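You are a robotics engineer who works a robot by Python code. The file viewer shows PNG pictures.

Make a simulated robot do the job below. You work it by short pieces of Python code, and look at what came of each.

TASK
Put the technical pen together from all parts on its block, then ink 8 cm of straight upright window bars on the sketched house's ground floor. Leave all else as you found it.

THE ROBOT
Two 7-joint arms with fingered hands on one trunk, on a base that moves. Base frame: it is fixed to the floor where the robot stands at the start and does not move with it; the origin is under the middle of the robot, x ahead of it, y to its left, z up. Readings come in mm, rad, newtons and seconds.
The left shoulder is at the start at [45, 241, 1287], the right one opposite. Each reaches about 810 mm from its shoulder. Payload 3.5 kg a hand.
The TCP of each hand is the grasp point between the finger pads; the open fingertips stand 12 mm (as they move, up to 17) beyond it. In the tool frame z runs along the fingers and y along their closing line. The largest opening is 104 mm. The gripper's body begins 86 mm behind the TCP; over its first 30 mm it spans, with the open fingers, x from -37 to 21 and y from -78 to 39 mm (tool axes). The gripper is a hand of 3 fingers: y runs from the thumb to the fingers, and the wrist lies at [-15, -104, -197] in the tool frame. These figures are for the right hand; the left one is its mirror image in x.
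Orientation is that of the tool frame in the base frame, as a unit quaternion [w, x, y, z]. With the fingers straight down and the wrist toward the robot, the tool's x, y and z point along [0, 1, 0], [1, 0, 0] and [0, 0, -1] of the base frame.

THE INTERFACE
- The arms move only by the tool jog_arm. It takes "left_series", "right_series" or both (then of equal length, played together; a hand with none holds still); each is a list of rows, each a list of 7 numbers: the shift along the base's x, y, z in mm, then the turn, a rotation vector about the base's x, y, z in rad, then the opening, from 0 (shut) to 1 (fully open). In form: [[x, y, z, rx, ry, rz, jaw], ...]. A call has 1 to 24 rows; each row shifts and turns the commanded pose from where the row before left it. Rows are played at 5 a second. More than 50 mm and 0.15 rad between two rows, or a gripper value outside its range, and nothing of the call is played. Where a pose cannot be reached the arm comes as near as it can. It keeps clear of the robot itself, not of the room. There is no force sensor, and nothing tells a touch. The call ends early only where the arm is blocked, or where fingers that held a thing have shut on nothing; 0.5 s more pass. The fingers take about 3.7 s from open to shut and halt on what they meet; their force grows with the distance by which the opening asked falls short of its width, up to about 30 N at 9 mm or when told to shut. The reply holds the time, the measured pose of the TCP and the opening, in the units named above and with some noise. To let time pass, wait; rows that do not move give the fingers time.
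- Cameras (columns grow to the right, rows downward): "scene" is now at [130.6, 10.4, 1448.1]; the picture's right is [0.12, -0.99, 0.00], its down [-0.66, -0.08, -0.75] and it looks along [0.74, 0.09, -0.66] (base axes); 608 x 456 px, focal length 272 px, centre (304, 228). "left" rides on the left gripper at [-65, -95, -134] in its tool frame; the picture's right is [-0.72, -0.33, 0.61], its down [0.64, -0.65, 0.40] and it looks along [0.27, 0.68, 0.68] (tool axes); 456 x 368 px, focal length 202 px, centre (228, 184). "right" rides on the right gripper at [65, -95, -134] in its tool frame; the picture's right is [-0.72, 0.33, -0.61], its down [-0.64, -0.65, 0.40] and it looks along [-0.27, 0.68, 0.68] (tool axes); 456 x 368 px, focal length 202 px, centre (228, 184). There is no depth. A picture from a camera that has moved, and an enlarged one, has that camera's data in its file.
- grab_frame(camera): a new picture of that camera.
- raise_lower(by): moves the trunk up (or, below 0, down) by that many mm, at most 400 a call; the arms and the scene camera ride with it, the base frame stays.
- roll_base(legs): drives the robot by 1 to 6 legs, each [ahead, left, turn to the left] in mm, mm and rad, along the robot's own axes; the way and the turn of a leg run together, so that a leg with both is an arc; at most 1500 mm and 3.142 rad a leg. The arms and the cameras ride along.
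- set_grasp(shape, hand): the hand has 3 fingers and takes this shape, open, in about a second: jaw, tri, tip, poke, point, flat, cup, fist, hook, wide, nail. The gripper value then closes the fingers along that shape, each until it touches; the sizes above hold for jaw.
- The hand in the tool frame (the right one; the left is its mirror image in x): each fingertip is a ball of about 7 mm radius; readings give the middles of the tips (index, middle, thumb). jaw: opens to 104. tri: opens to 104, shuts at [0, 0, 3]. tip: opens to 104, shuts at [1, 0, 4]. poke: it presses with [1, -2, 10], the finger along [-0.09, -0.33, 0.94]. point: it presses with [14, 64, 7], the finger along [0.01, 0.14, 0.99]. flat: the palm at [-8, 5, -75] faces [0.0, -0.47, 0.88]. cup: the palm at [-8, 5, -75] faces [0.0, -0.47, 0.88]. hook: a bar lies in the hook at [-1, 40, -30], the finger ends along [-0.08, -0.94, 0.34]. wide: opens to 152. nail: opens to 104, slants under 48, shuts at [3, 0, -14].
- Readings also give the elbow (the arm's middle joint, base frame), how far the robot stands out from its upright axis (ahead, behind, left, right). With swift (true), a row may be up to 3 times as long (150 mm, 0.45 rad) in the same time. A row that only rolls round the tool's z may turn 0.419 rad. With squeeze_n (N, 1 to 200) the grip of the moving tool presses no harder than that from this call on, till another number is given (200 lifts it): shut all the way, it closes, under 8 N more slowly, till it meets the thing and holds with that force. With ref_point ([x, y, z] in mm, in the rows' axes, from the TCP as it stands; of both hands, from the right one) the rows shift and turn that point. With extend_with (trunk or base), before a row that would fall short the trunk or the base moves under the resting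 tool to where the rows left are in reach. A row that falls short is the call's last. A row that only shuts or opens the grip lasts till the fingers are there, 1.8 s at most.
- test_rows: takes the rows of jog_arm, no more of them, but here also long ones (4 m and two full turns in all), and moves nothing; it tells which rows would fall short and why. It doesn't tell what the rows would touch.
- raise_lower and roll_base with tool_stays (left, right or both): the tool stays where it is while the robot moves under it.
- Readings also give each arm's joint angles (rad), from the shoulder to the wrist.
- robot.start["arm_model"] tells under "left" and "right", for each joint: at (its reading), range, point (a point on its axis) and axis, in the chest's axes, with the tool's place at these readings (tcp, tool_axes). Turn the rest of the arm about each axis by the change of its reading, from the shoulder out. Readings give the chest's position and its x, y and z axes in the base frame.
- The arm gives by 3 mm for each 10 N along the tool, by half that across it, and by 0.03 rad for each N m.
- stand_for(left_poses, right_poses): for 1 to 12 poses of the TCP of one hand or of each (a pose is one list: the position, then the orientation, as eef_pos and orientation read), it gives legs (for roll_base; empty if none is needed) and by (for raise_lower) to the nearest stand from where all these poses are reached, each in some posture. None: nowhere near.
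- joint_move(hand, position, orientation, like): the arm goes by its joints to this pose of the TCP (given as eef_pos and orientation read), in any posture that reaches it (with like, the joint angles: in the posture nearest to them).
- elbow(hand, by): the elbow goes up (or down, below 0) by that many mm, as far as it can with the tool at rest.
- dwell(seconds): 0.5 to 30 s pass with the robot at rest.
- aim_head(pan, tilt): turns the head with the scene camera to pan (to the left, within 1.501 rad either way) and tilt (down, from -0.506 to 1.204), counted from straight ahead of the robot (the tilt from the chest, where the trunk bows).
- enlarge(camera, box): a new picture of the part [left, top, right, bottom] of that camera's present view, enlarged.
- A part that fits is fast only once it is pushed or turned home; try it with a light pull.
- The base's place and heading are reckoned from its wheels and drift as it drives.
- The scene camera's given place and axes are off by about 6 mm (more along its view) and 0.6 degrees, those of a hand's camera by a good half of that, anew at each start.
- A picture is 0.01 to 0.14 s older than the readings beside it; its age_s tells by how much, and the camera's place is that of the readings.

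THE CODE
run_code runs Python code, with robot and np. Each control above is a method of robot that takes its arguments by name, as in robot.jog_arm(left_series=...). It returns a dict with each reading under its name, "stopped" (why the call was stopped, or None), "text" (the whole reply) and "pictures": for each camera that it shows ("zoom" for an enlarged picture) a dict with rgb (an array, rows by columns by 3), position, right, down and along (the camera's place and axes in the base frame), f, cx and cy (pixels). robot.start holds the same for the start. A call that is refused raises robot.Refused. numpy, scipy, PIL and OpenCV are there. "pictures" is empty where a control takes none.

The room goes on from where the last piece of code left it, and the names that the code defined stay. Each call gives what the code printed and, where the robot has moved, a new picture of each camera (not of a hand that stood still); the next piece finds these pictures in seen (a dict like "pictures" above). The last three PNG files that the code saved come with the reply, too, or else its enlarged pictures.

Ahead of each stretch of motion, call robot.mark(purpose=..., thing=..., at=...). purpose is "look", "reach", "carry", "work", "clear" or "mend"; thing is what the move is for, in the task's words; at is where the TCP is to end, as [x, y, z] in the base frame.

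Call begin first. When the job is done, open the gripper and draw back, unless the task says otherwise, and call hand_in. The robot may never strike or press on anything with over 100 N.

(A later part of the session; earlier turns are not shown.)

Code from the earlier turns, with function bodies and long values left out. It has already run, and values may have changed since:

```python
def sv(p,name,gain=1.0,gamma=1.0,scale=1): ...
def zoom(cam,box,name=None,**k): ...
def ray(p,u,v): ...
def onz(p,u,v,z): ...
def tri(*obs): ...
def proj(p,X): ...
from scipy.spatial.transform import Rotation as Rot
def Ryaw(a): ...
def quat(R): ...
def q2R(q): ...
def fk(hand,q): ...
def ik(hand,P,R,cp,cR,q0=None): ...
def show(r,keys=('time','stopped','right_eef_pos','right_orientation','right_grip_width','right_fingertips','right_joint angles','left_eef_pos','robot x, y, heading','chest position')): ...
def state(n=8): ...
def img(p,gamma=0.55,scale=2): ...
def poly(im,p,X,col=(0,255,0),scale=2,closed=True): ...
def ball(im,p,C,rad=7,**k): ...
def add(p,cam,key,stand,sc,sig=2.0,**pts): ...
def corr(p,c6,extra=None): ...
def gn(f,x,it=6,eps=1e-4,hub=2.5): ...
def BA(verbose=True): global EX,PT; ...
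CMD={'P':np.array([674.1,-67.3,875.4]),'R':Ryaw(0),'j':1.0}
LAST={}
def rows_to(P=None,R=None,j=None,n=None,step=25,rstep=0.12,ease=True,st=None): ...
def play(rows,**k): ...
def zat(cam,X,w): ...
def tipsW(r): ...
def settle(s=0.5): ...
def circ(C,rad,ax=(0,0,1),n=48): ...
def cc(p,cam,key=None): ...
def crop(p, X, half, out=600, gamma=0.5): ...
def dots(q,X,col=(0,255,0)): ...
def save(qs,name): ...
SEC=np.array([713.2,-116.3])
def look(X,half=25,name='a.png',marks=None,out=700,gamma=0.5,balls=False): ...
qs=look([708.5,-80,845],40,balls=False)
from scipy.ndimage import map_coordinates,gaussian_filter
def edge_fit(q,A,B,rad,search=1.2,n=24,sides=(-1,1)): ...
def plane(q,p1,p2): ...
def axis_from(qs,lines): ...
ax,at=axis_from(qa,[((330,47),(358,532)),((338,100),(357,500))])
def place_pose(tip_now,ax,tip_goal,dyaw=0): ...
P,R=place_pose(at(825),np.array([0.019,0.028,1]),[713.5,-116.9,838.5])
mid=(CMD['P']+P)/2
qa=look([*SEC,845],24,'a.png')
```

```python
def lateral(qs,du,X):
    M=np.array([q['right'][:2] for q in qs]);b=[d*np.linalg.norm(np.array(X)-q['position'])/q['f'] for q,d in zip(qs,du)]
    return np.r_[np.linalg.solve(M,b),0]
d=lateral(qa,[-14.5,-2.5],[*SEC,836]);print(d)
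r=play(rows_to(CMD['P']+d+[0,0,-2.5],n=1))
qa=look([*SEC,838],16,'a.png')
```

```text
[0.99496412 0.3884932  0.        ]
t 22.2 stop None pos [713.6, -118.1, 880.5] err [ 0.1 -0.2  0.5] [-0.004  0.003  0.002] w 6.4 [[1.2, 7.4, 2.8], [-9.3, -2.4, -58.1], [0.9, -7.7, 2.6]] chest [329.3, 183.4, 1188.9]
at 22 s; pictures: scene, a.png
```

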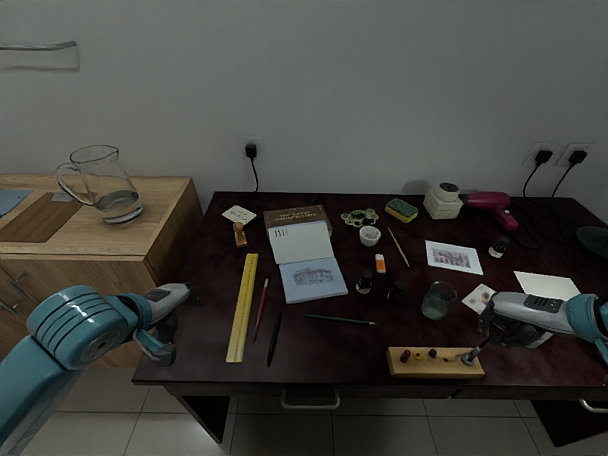

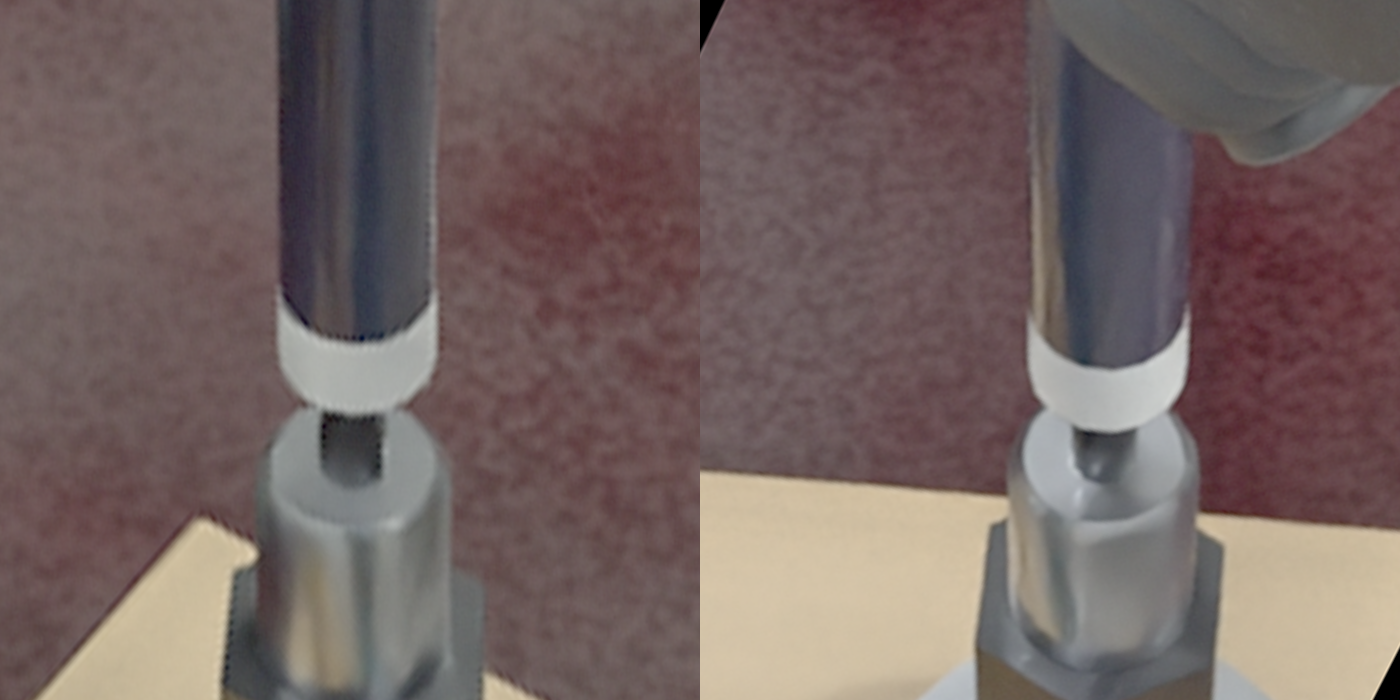

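```python
d=lateral(qa,[-6,-4.5],[*SEC,836]);print(d)
robot.mark(purpose='work',thing='push the ink cartridge home on the nib section',at=[713.6,-118,872])
r=play(rows_to(CMD['P']+d+[0,0,-3],n=1)+rows_to(CMD['P']+[0,0,-3.5],n=2))
qa=look([*SEC,838],16,'a.png')
```

```text
[0.15075894 0.24529964 0.        ]
t 23.1 stop None pos [714.1, -116.6, 874.7] err [0.4 1.1 1.2] [ 0.     0.003 -0.001] w 6.4 [[1.2, 7.4, 2.8], [-9.3, -2.4, -58.1], [0.9, -7.7, 2.6]] chest [329.2, 183.4, 1188.9]
at 23 s; pictures: scene, right, a.png
```

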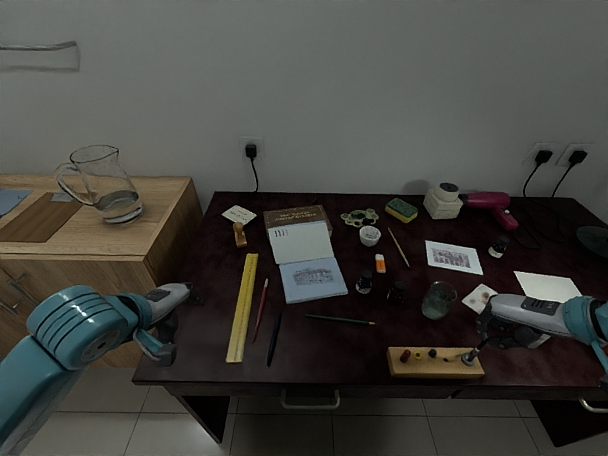

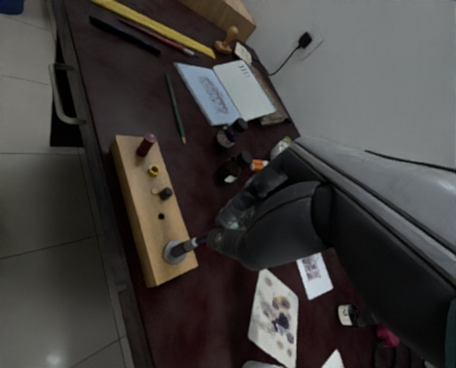

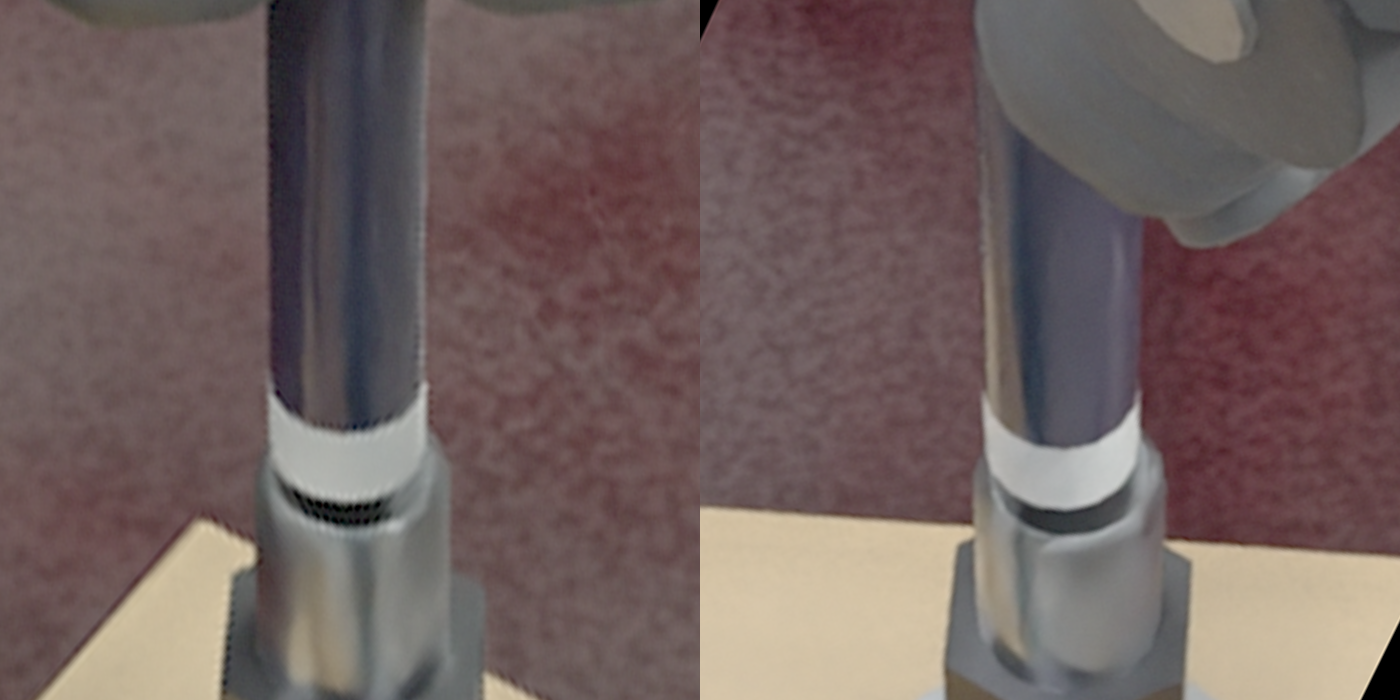

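```python
d=lateral(qa,[4,7],[*SEC,836]);print(d)
Pseat=CMD['P']+d+[0,0,-1.4]
r=play(rows_to(CMD['P']+d+[0,0,-6.5],n=4,ease=False),squeeze_n=22)
qa=look([*SEC,838],16,'a.png')
qb=look([*SEC,850],40,'b.png')
```

```text
[ 0.03758737 -0.3215099   0.        ]
t 24.0 stop None pos [714.8, -116.4, 870.9] err [1.1 1.6 3.9] [ 0.002 -0.004 -0.001] w 6.4 [[1.2, 7.4, 2.8], [-9.3, -2.4, -58.1], [0.8, -7.1, 1.8]] chest [328.7, 182.8, 1188.6]
at 24 s; pictures: scene, right, a.png, b.png
```

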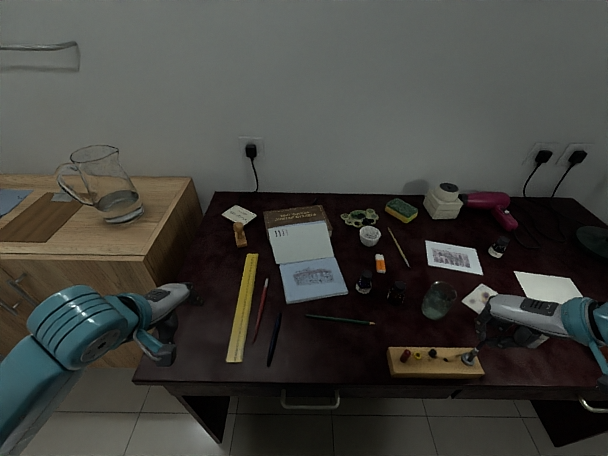

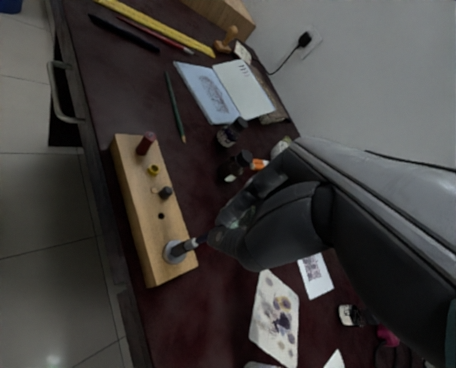

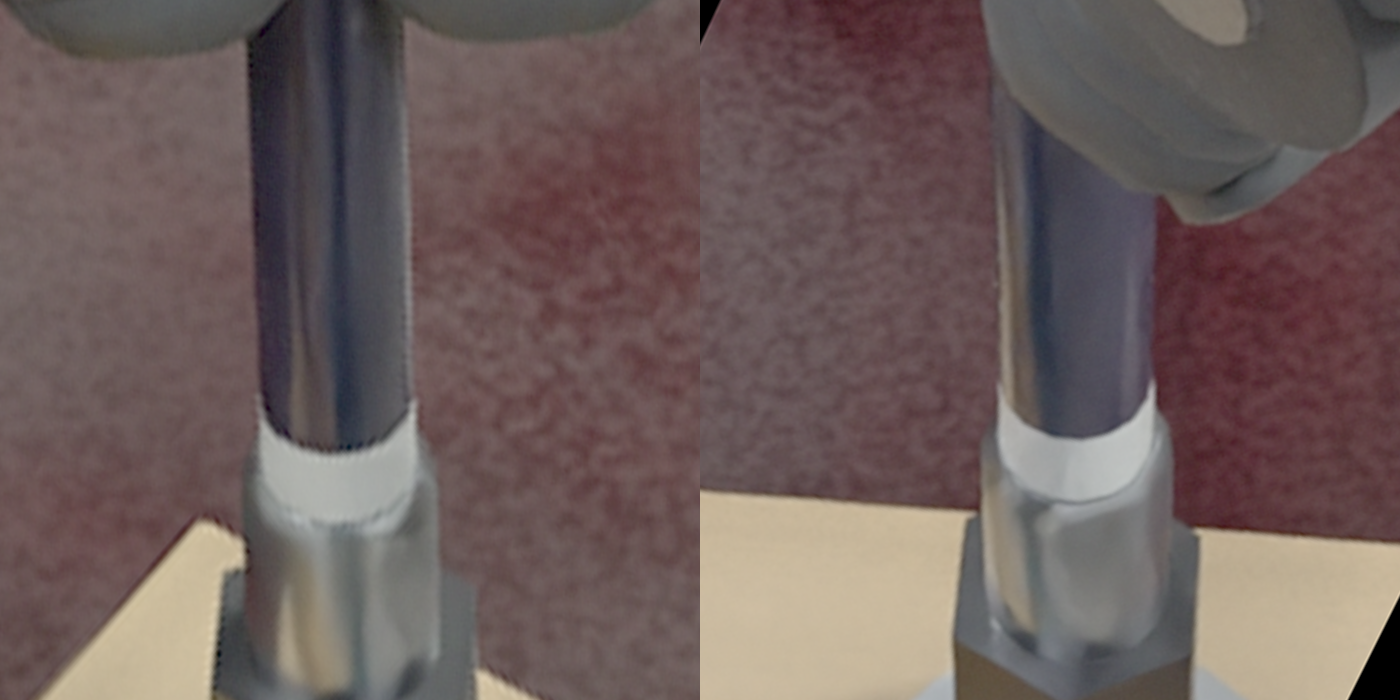

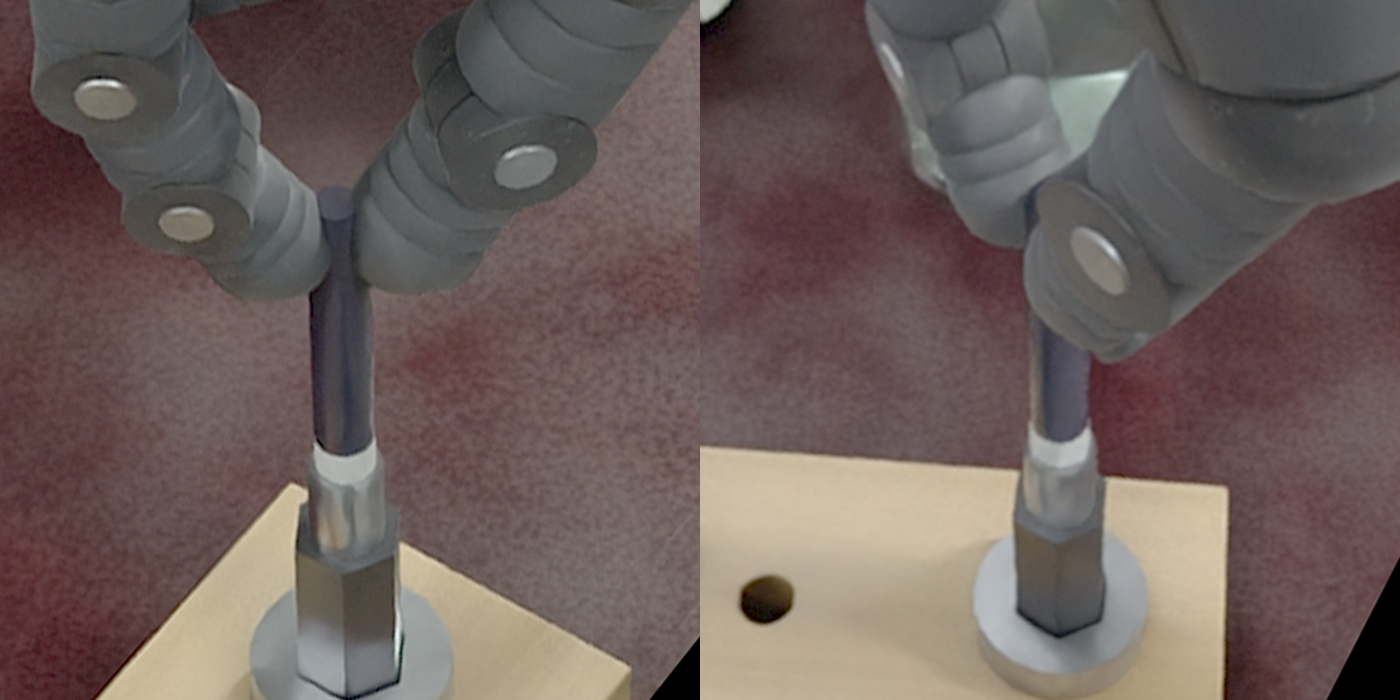

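```python
r=play(rows_to(Pseat+[0,0,5.0],n=4,ease=False))
qa=look([*SEC,838],16,'a.png')
qb=look([*SEC,850],40,'b.png')
```

```text
t 25.1 stop None pos [713.5, -117.2, 876.5] err [-0.2  0.8 -0.6] [-0.001  0.001 -0.001] w 6.2 [[1.2, 7.4, 2.8], [-9.3, -2.4, -58.1], [1.3, -8.1, 1.6]] chest [329.2, 182.6, 1188.5]
at 25 s; pictures: scene, right, a.png, b.png
```

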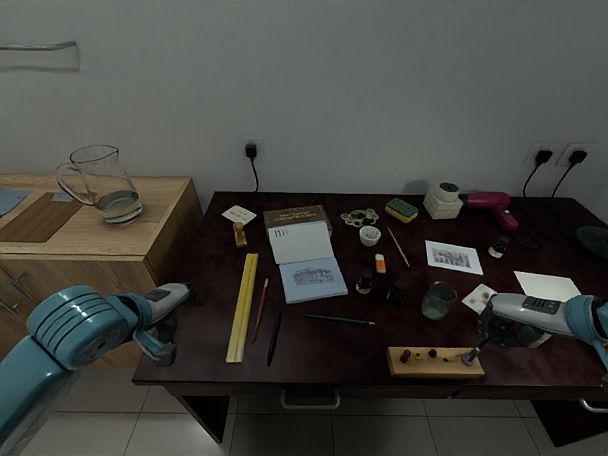

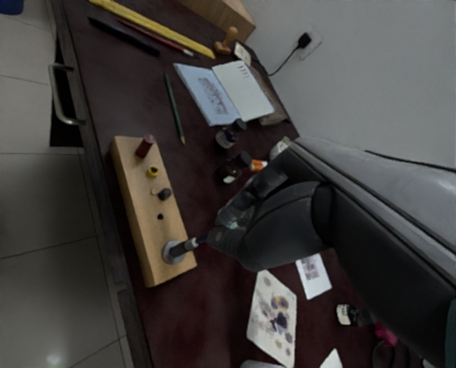

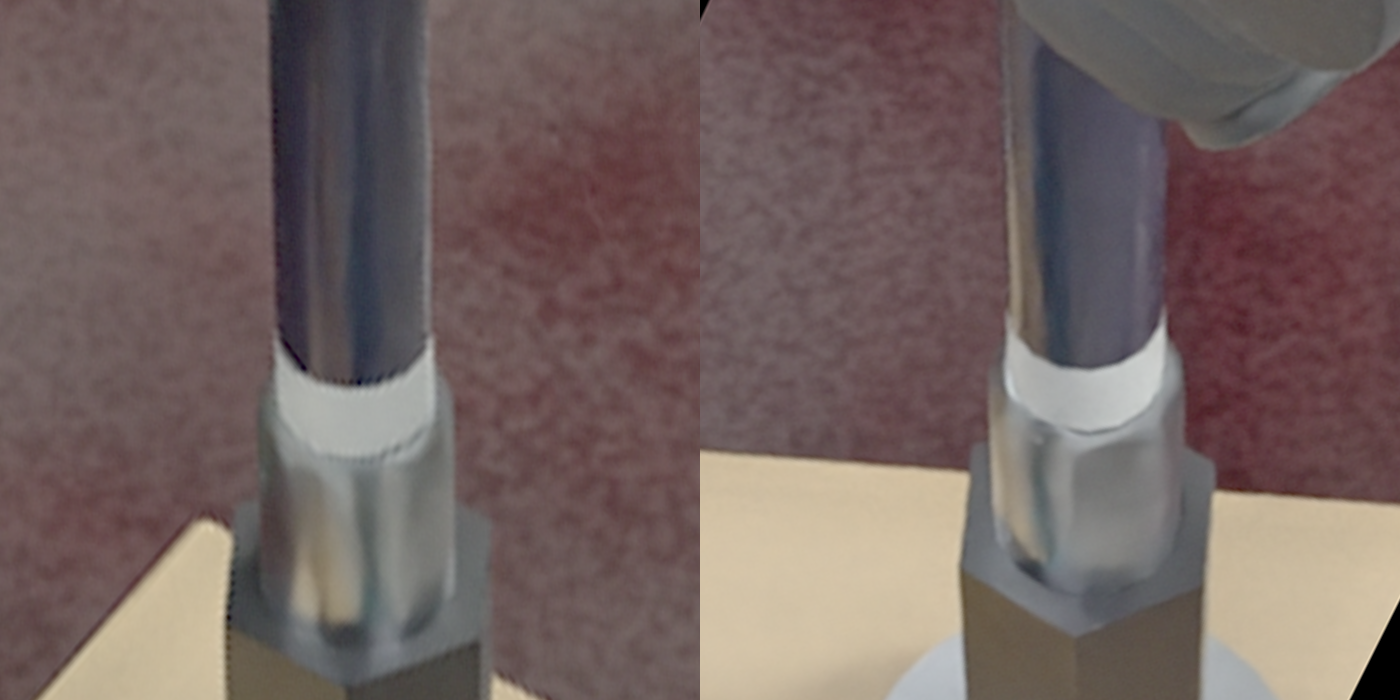

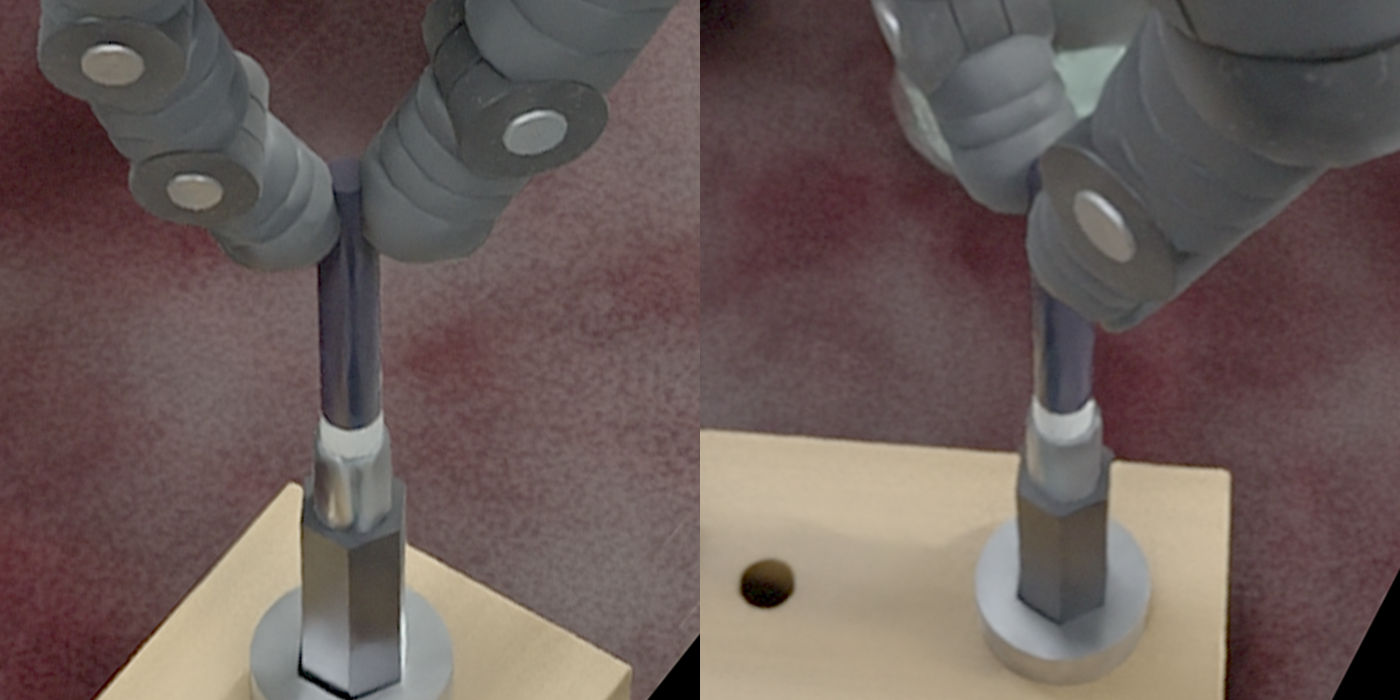

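```python
r=play(rows_to(Pseat+[0,0,-1.2],n=2))
robot.mark(purpose='clear',thing='ink cartridge',at=[712,-100,902])
r=play(rows_to(j=0.2,n=1)+rows_to(CMD['P']+[0,0,20],n=2)+rows_to([712,-100,902],n=1))
robot.mark(purpose='reach',thing='yellow ring of the technical pen',at=[707,-12,793])
r=robot.set_grasp(shape='jaw',hand='right');CMD['j']=1.0
Rg=Ryaw(0.5)
Pg=np.r_[PT['ring'][:2],0]-Rg@np.array([-2.0,1.2,0]);Pg[2]=806;print(Pg)
r=play(rows_to([707,-30,872],Ryaw(0.58),0.55,n=8)+rows_to(Pg+[-0.6,0,28],Rg,0.3,n=4)+rows_to(Pg+[-0.6,0,0],Rg,0.22,n=4))
r=settle()
qa=look(PT['ring']+[0,0,5],32,'a.png',marks=circ(PT['ring'],6.7,n=24),balls=True)
qb=look([*SEC,845],40,'b.png')
```

```text
t 26.0 stop None pos [711.9, -118.4, 871.1] err [-1.8 -0.4  0.2] [-0.001  0.001 -0.001] w 6.4 [[1.2, 7.4, 2.8], [-9.3, -2.4, -58.1], [1.3, -8.1, 1.6]] chest [329.0, 182.7, 1188.5]
t 27.8 stop None pos [713.0, -99.8, 902.6] err [1.  0.2 0.6] [-0.002  0.004 -0.002] w 21.6 [[0.8, 17.8, 4.2], [-9.0, -4.2, -47.1], [-0.4, -18.3, 3.1]] chest [329.2, 182.7, 1188.5]
[705.88242812 -13.12153627 806.        ]
t 32.5 stop None pos [705.3, -12.1, 803.4] err [ 0.   1.  -2.6] [0.    0.    0.005] w 23.1 [[6.0, 13.9, 3.0], [-11.3, 17.4, 3.2], [2.0, -13.6, 0.4]] chest [329.1, 182.5, 1188.5]
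settled [705.3, -12.1, 803.6] err [ 0.   1.  -2.4] [ 0.001 -0.003  0.005] w 22.7 [[6.8, 18.4, 4.3], [-9.9, 17.9, 3.6], [0.5, -19.2, 2.5]]
at 33 s; pictures: scene, right, a.png, b.png
```

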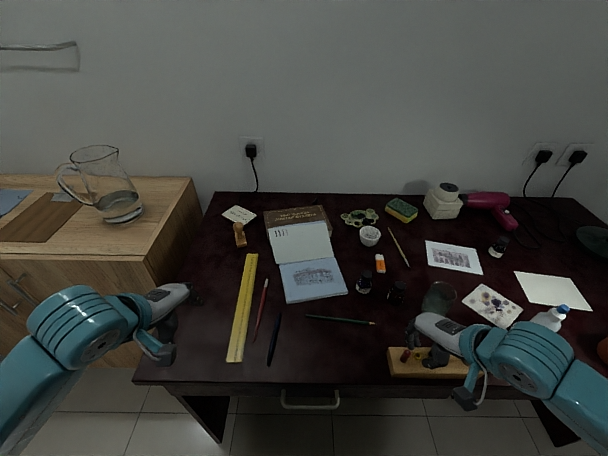

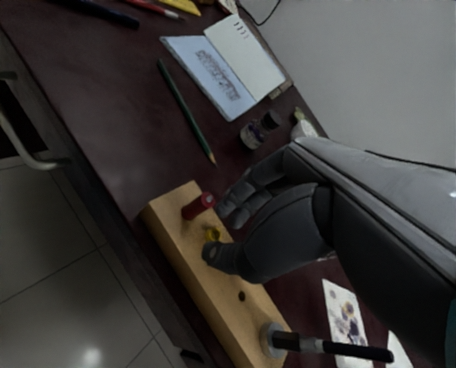

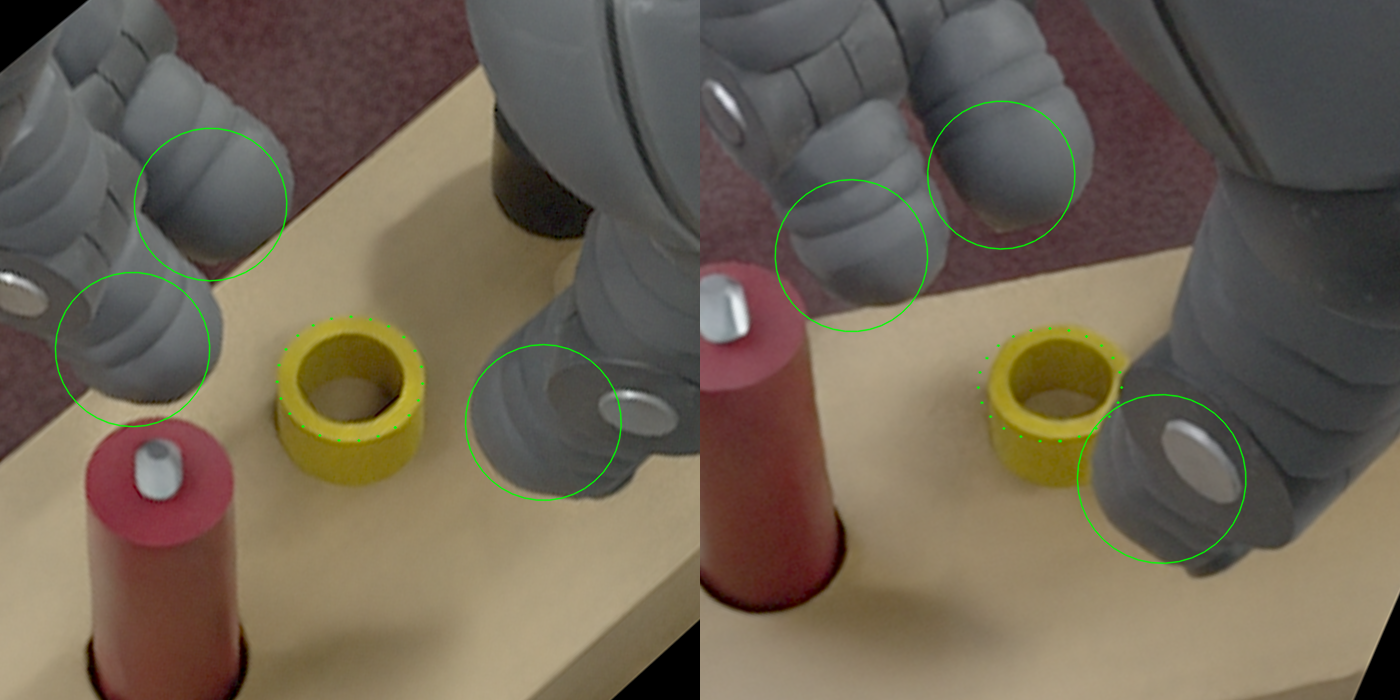

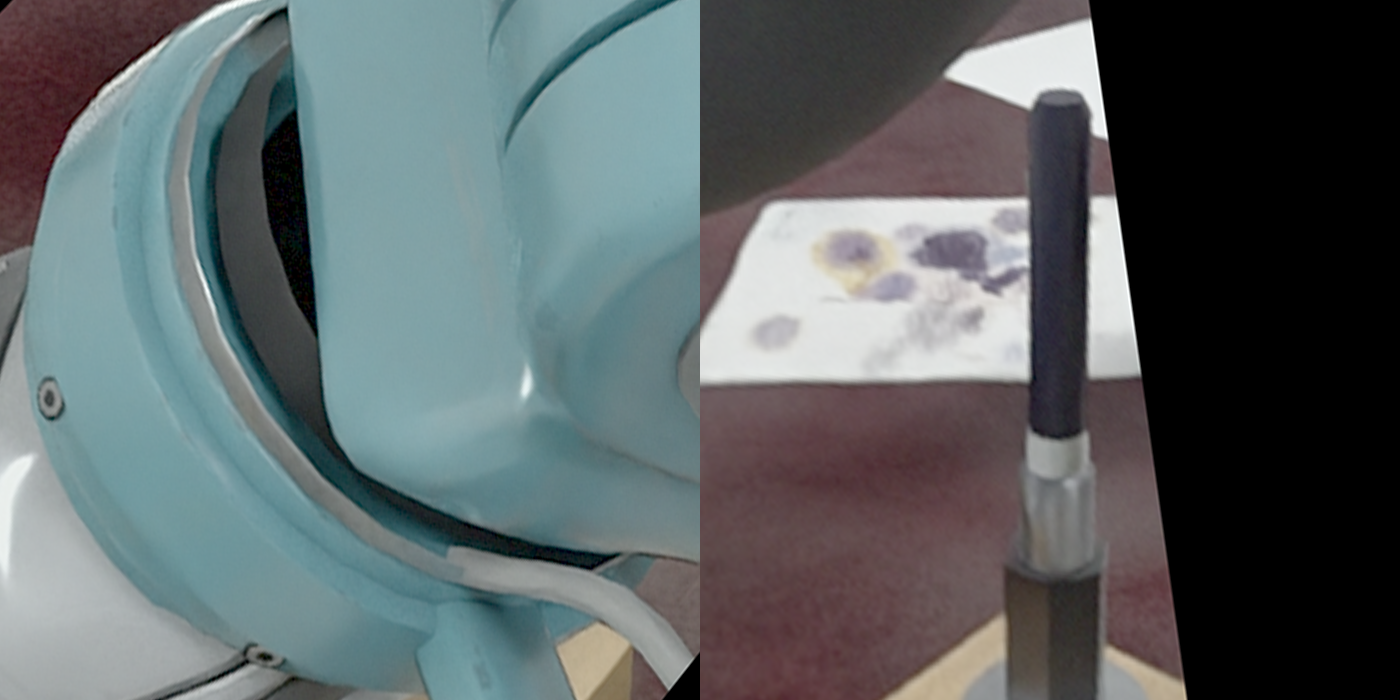

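```python
qb=look(PT['ring']+[0,0,-3],11,'b.png')
r=play(rows_to(CMD['P']+[0.4,-0.6,-11.3],None,0.18,n=3)+rows_to(j=0,n=1),squeeze_n=6)
r=settle()
qa=look(PT['ring']+[0,0,2],25,'a.png',marks=circ(PT['ring'],6.7,n=24),balls=False)
```

```text
t 35.3 stop None pos [705.6, -14.2, 794.4] err [-0.1 -0.5 -0.3] [ 0.001 -0.003  0.005] w 3.3 [[5.2, 5.2, 4.3], [-10.9, 8.7, 5.1], [0.6, -7.2, 1.8]] chest [329.0, 182.7, 1188.5]
settled [705.7, -14.0, 794.9] err [ 0.  -0.3  0.2] [ 0.001 -0.003  0.005] w 2.5 [[5.6, 4.2, 2.7], [-10.9, 8.7, 5.1], [1.4, -6.3, 2.1]]
at 36 s; pictures: scene, right, b.png, a.png
```

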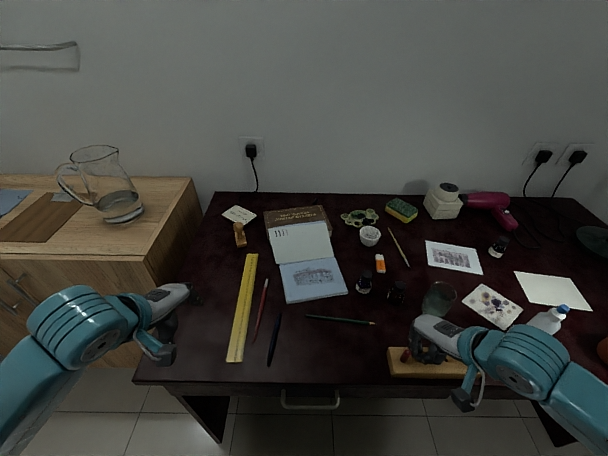

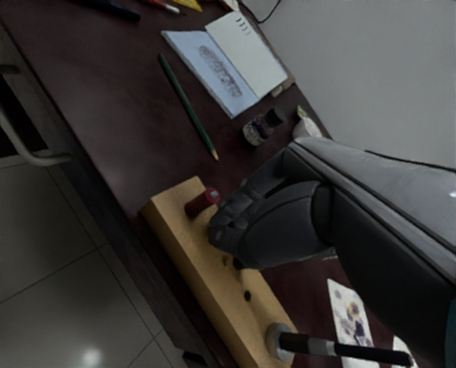

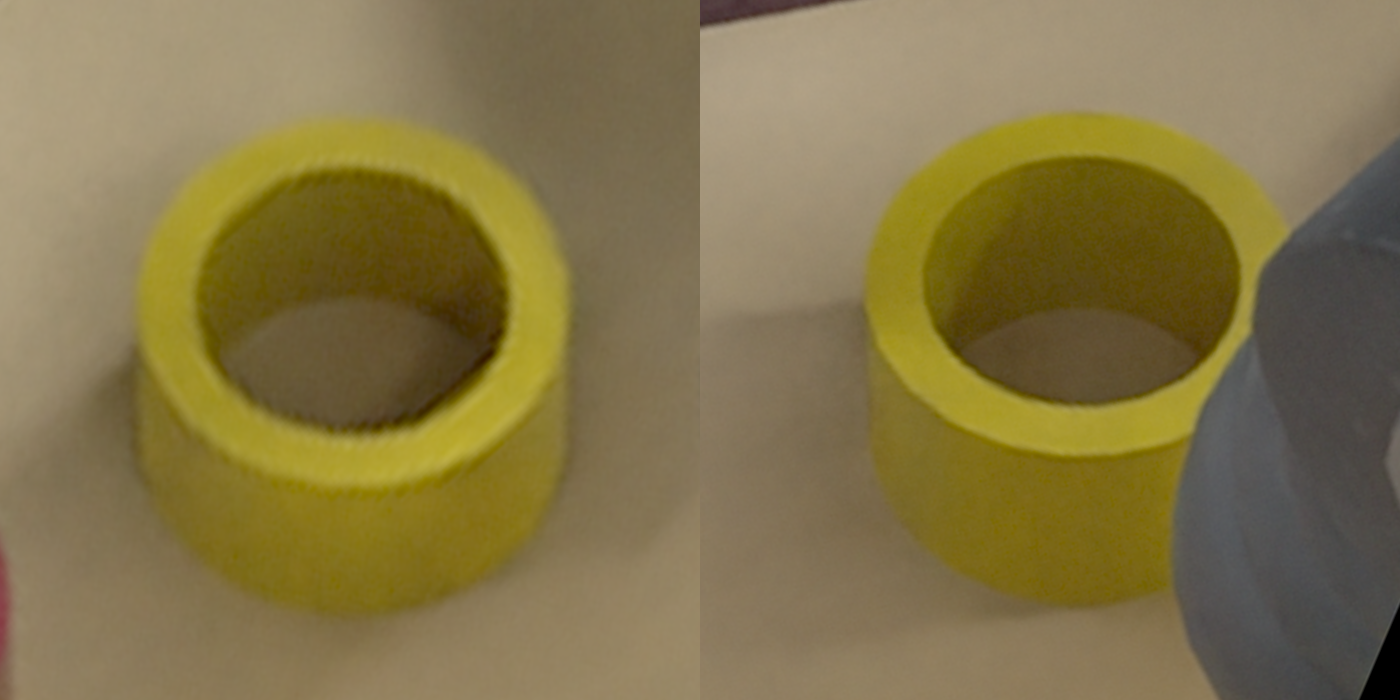

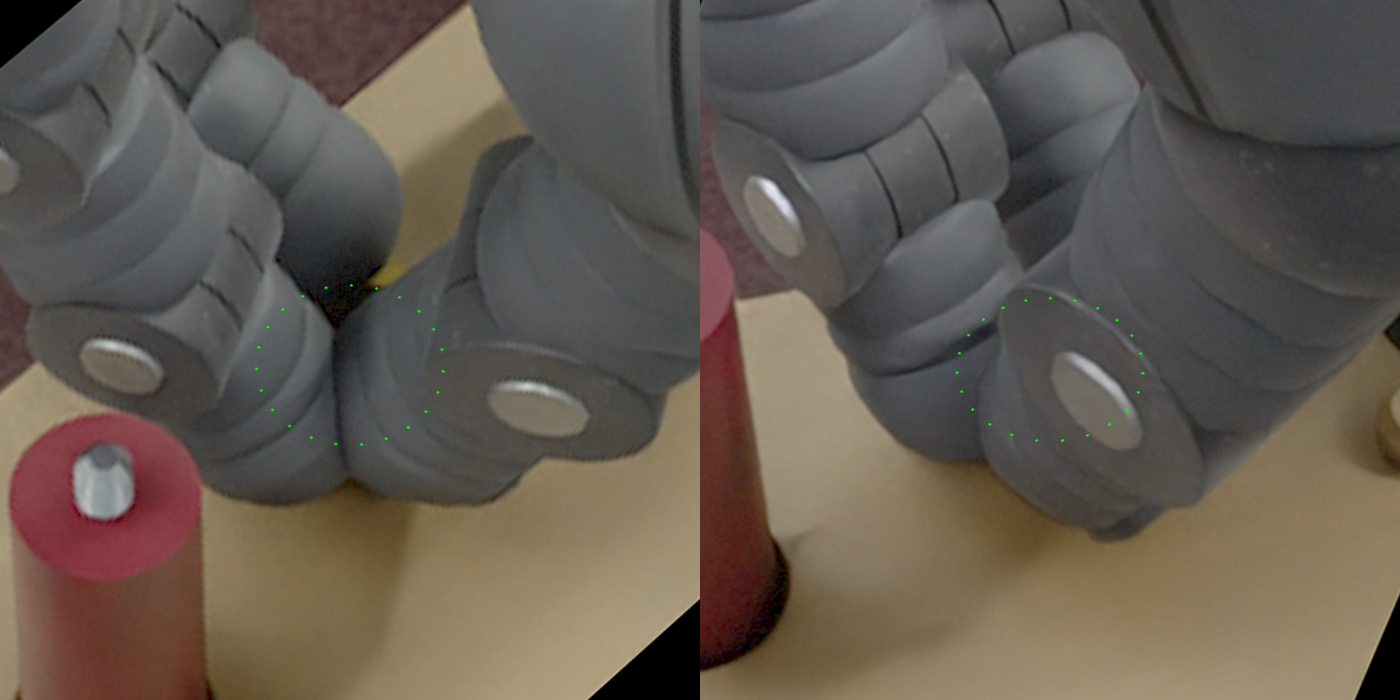

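```python
robot.mark(purpose='mend',thing='yellow ring, grip anew',at=[706,-14,791])
r=play(rows_to(j=0.19,n=1))
qa=look(PT['ring']+[0,0,2],28,'a.png',marks=circ(PT['ring'],6.7,n=24),balls=True)
```

```text
t 36.7 stop None pos [705.1, -13.6, 793.1] err [-0.6  0.1 -1.6] [0.    0.    0.003] w 20.6 [[6.0, 17.6, 3.9], [-10.9, 16.9, 3.8], [0.5, -18.9, 2.5]] chest [329.1, 182.5, 1188.5]
at 37 s; pictures: scene, right, a.png
```

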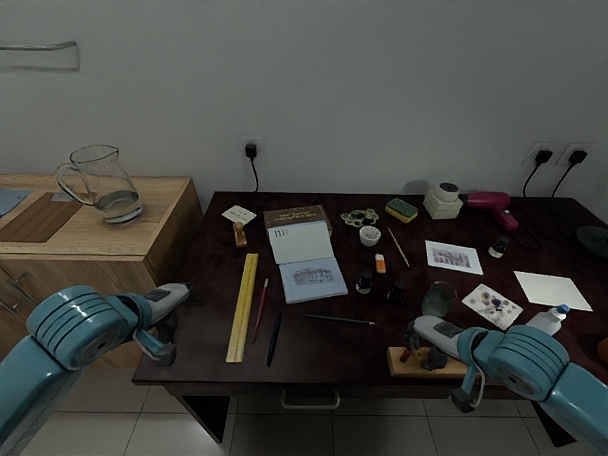

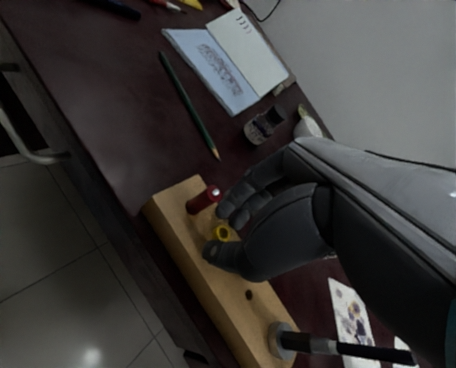

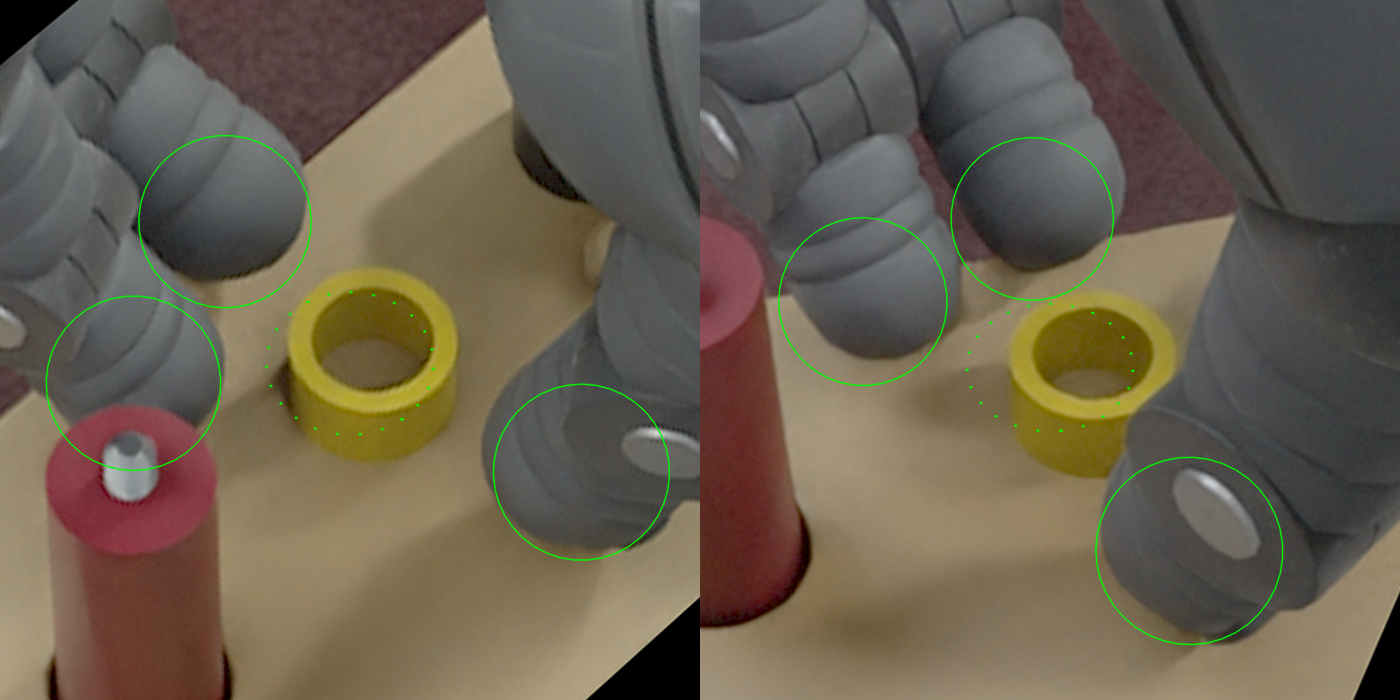

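```python
RG=onz(qa[0],373,340,790.2);print(RG)
r=play(rows_to(CMD['P']+[0.6,-1.1,-4.0],None,0.16,n=2))
qa=look(RG+[0,0,2],28,'a.png',marks=circ(RG,6.7,n=24),balls=True)
```

```text
[708.43600526 -17.08312329 790.2       ]
t 37.6 stop None pos [706.6, -15.2, 791.5] err [ 0.3 -0.4  0.8] [ 0.002 -0.001  0.003] w 18.8 [[6.1, 15.1, 3.3], [-10.9, 16.3, 3.7], [0.8, -15.5, 2.4]] chest [329.0, 182.6, 1188.5]
at 38 s; pictures: scene, a.png
```

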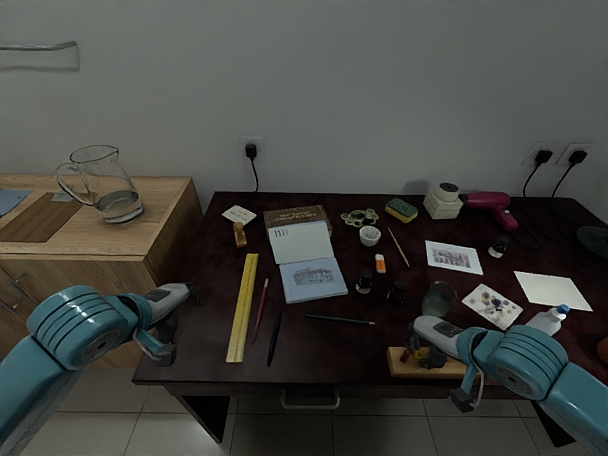

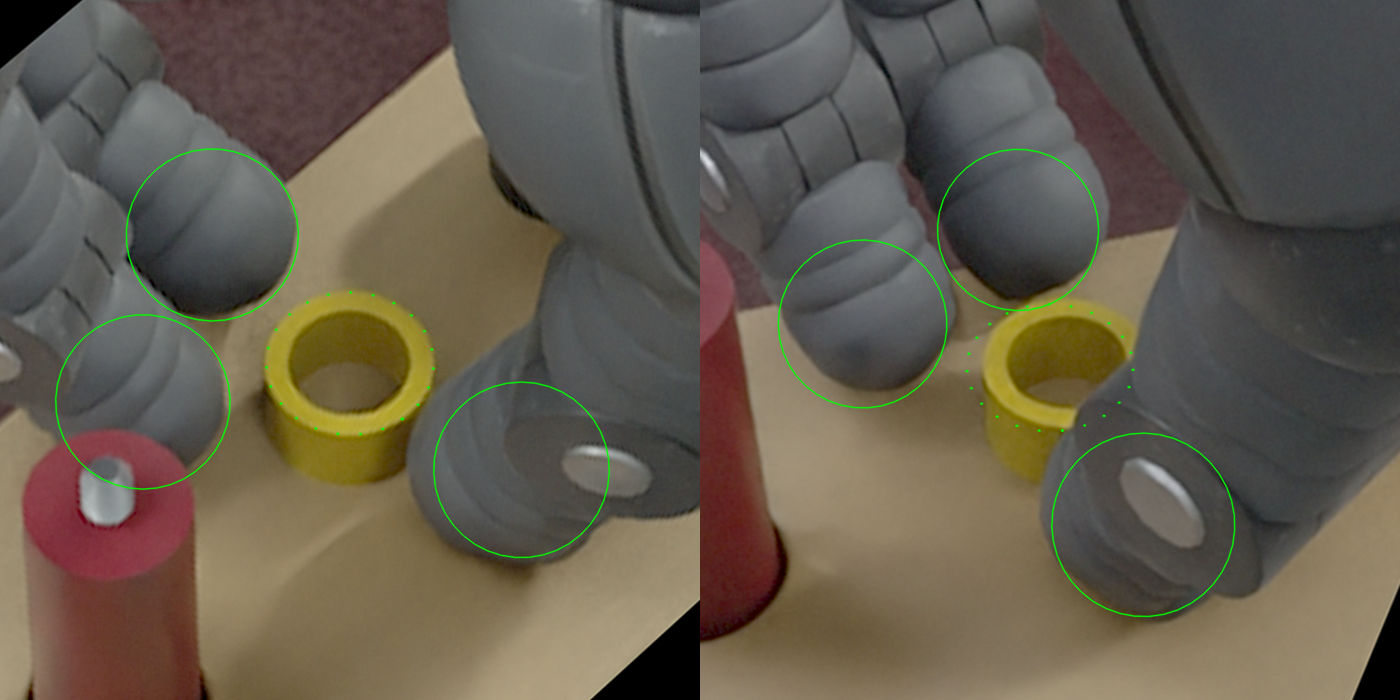

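```python
r=play(rows_to(CMD['P']+[-0.7,-0.4,-0.5],None,0.125,n=1)+rows_to(j=0.075,n=2),squeeze_n=5)
r=settle()
qa=look(RG+[0,0,2],22,'a.png',marks=circ(RG,6.7,n=24),balls=False)
```

```text
t 39.1 stop None pos [706.2, -15.7, 791.1] err [ 0.6 -0.5  0.9] [ 0.002 -0.004  0.003] w 11.6 [[6.1, 9.8, 3.9], [-10.9, 12.9, 2.9], [1.2, -9.3, 2.5]] chest [328.8, 182.6, 1188.5]
settled [706.8, -14.5, 790.8] err [1.2 0.7 0.6] [ 0.002 -0.004  0.003] w 13.0 [[5.9, 8.6, 2.1], [-10.9, 12.0, 3.5], [1.2, -9.3, 2.5]]
at 40 s; pictures: scene, right, a.png
```

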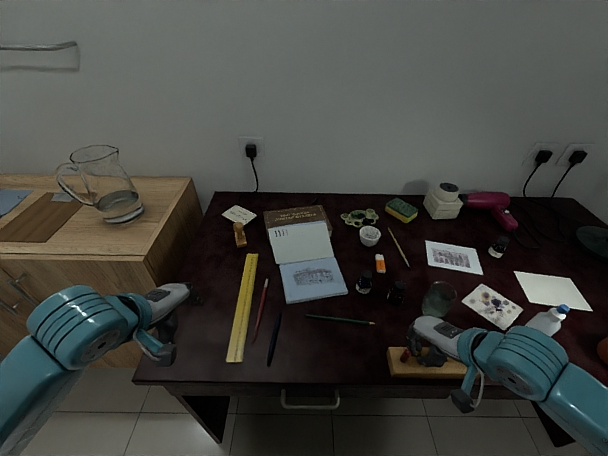

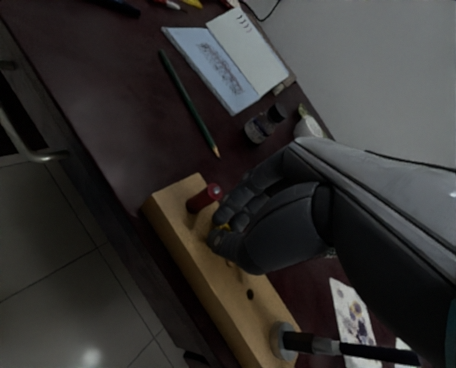

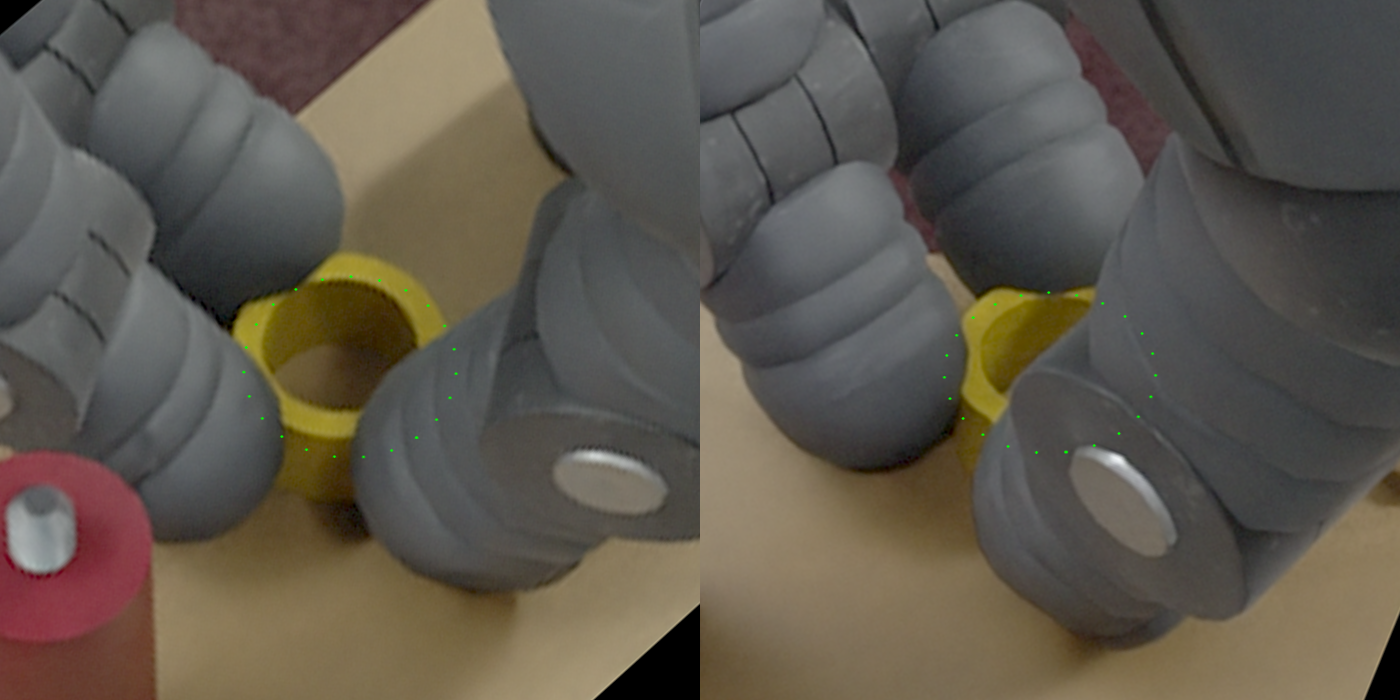

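```python
robot.mark(purpose='carry',thing='yellow ring over the cartridge onto the section neck',at=[711,-114,826])
r=play(rows_to(CMD['P']+[0,0,16],n=2)+rows_to(CMD['P']+[0,-4,28],n=2))
X=r['right_eef_pos']+CMD['R']@[-3.5,0,4]
qa=look(X,18,'a.png')
```

```text
t 40.9 stop None pos [705.6, -19.1, 833.3] err [ 0.   0.1 -0.9] [0.    0.    0.005] w 8.6 [[5.3, 9.2, 3.0], [-11.4, 12.5, 4.8], [0.6, -9.2, 1.4]] chest [329.1, 182.5, 1188.5]
at 41 s; pictures: scene, right, a.png
```

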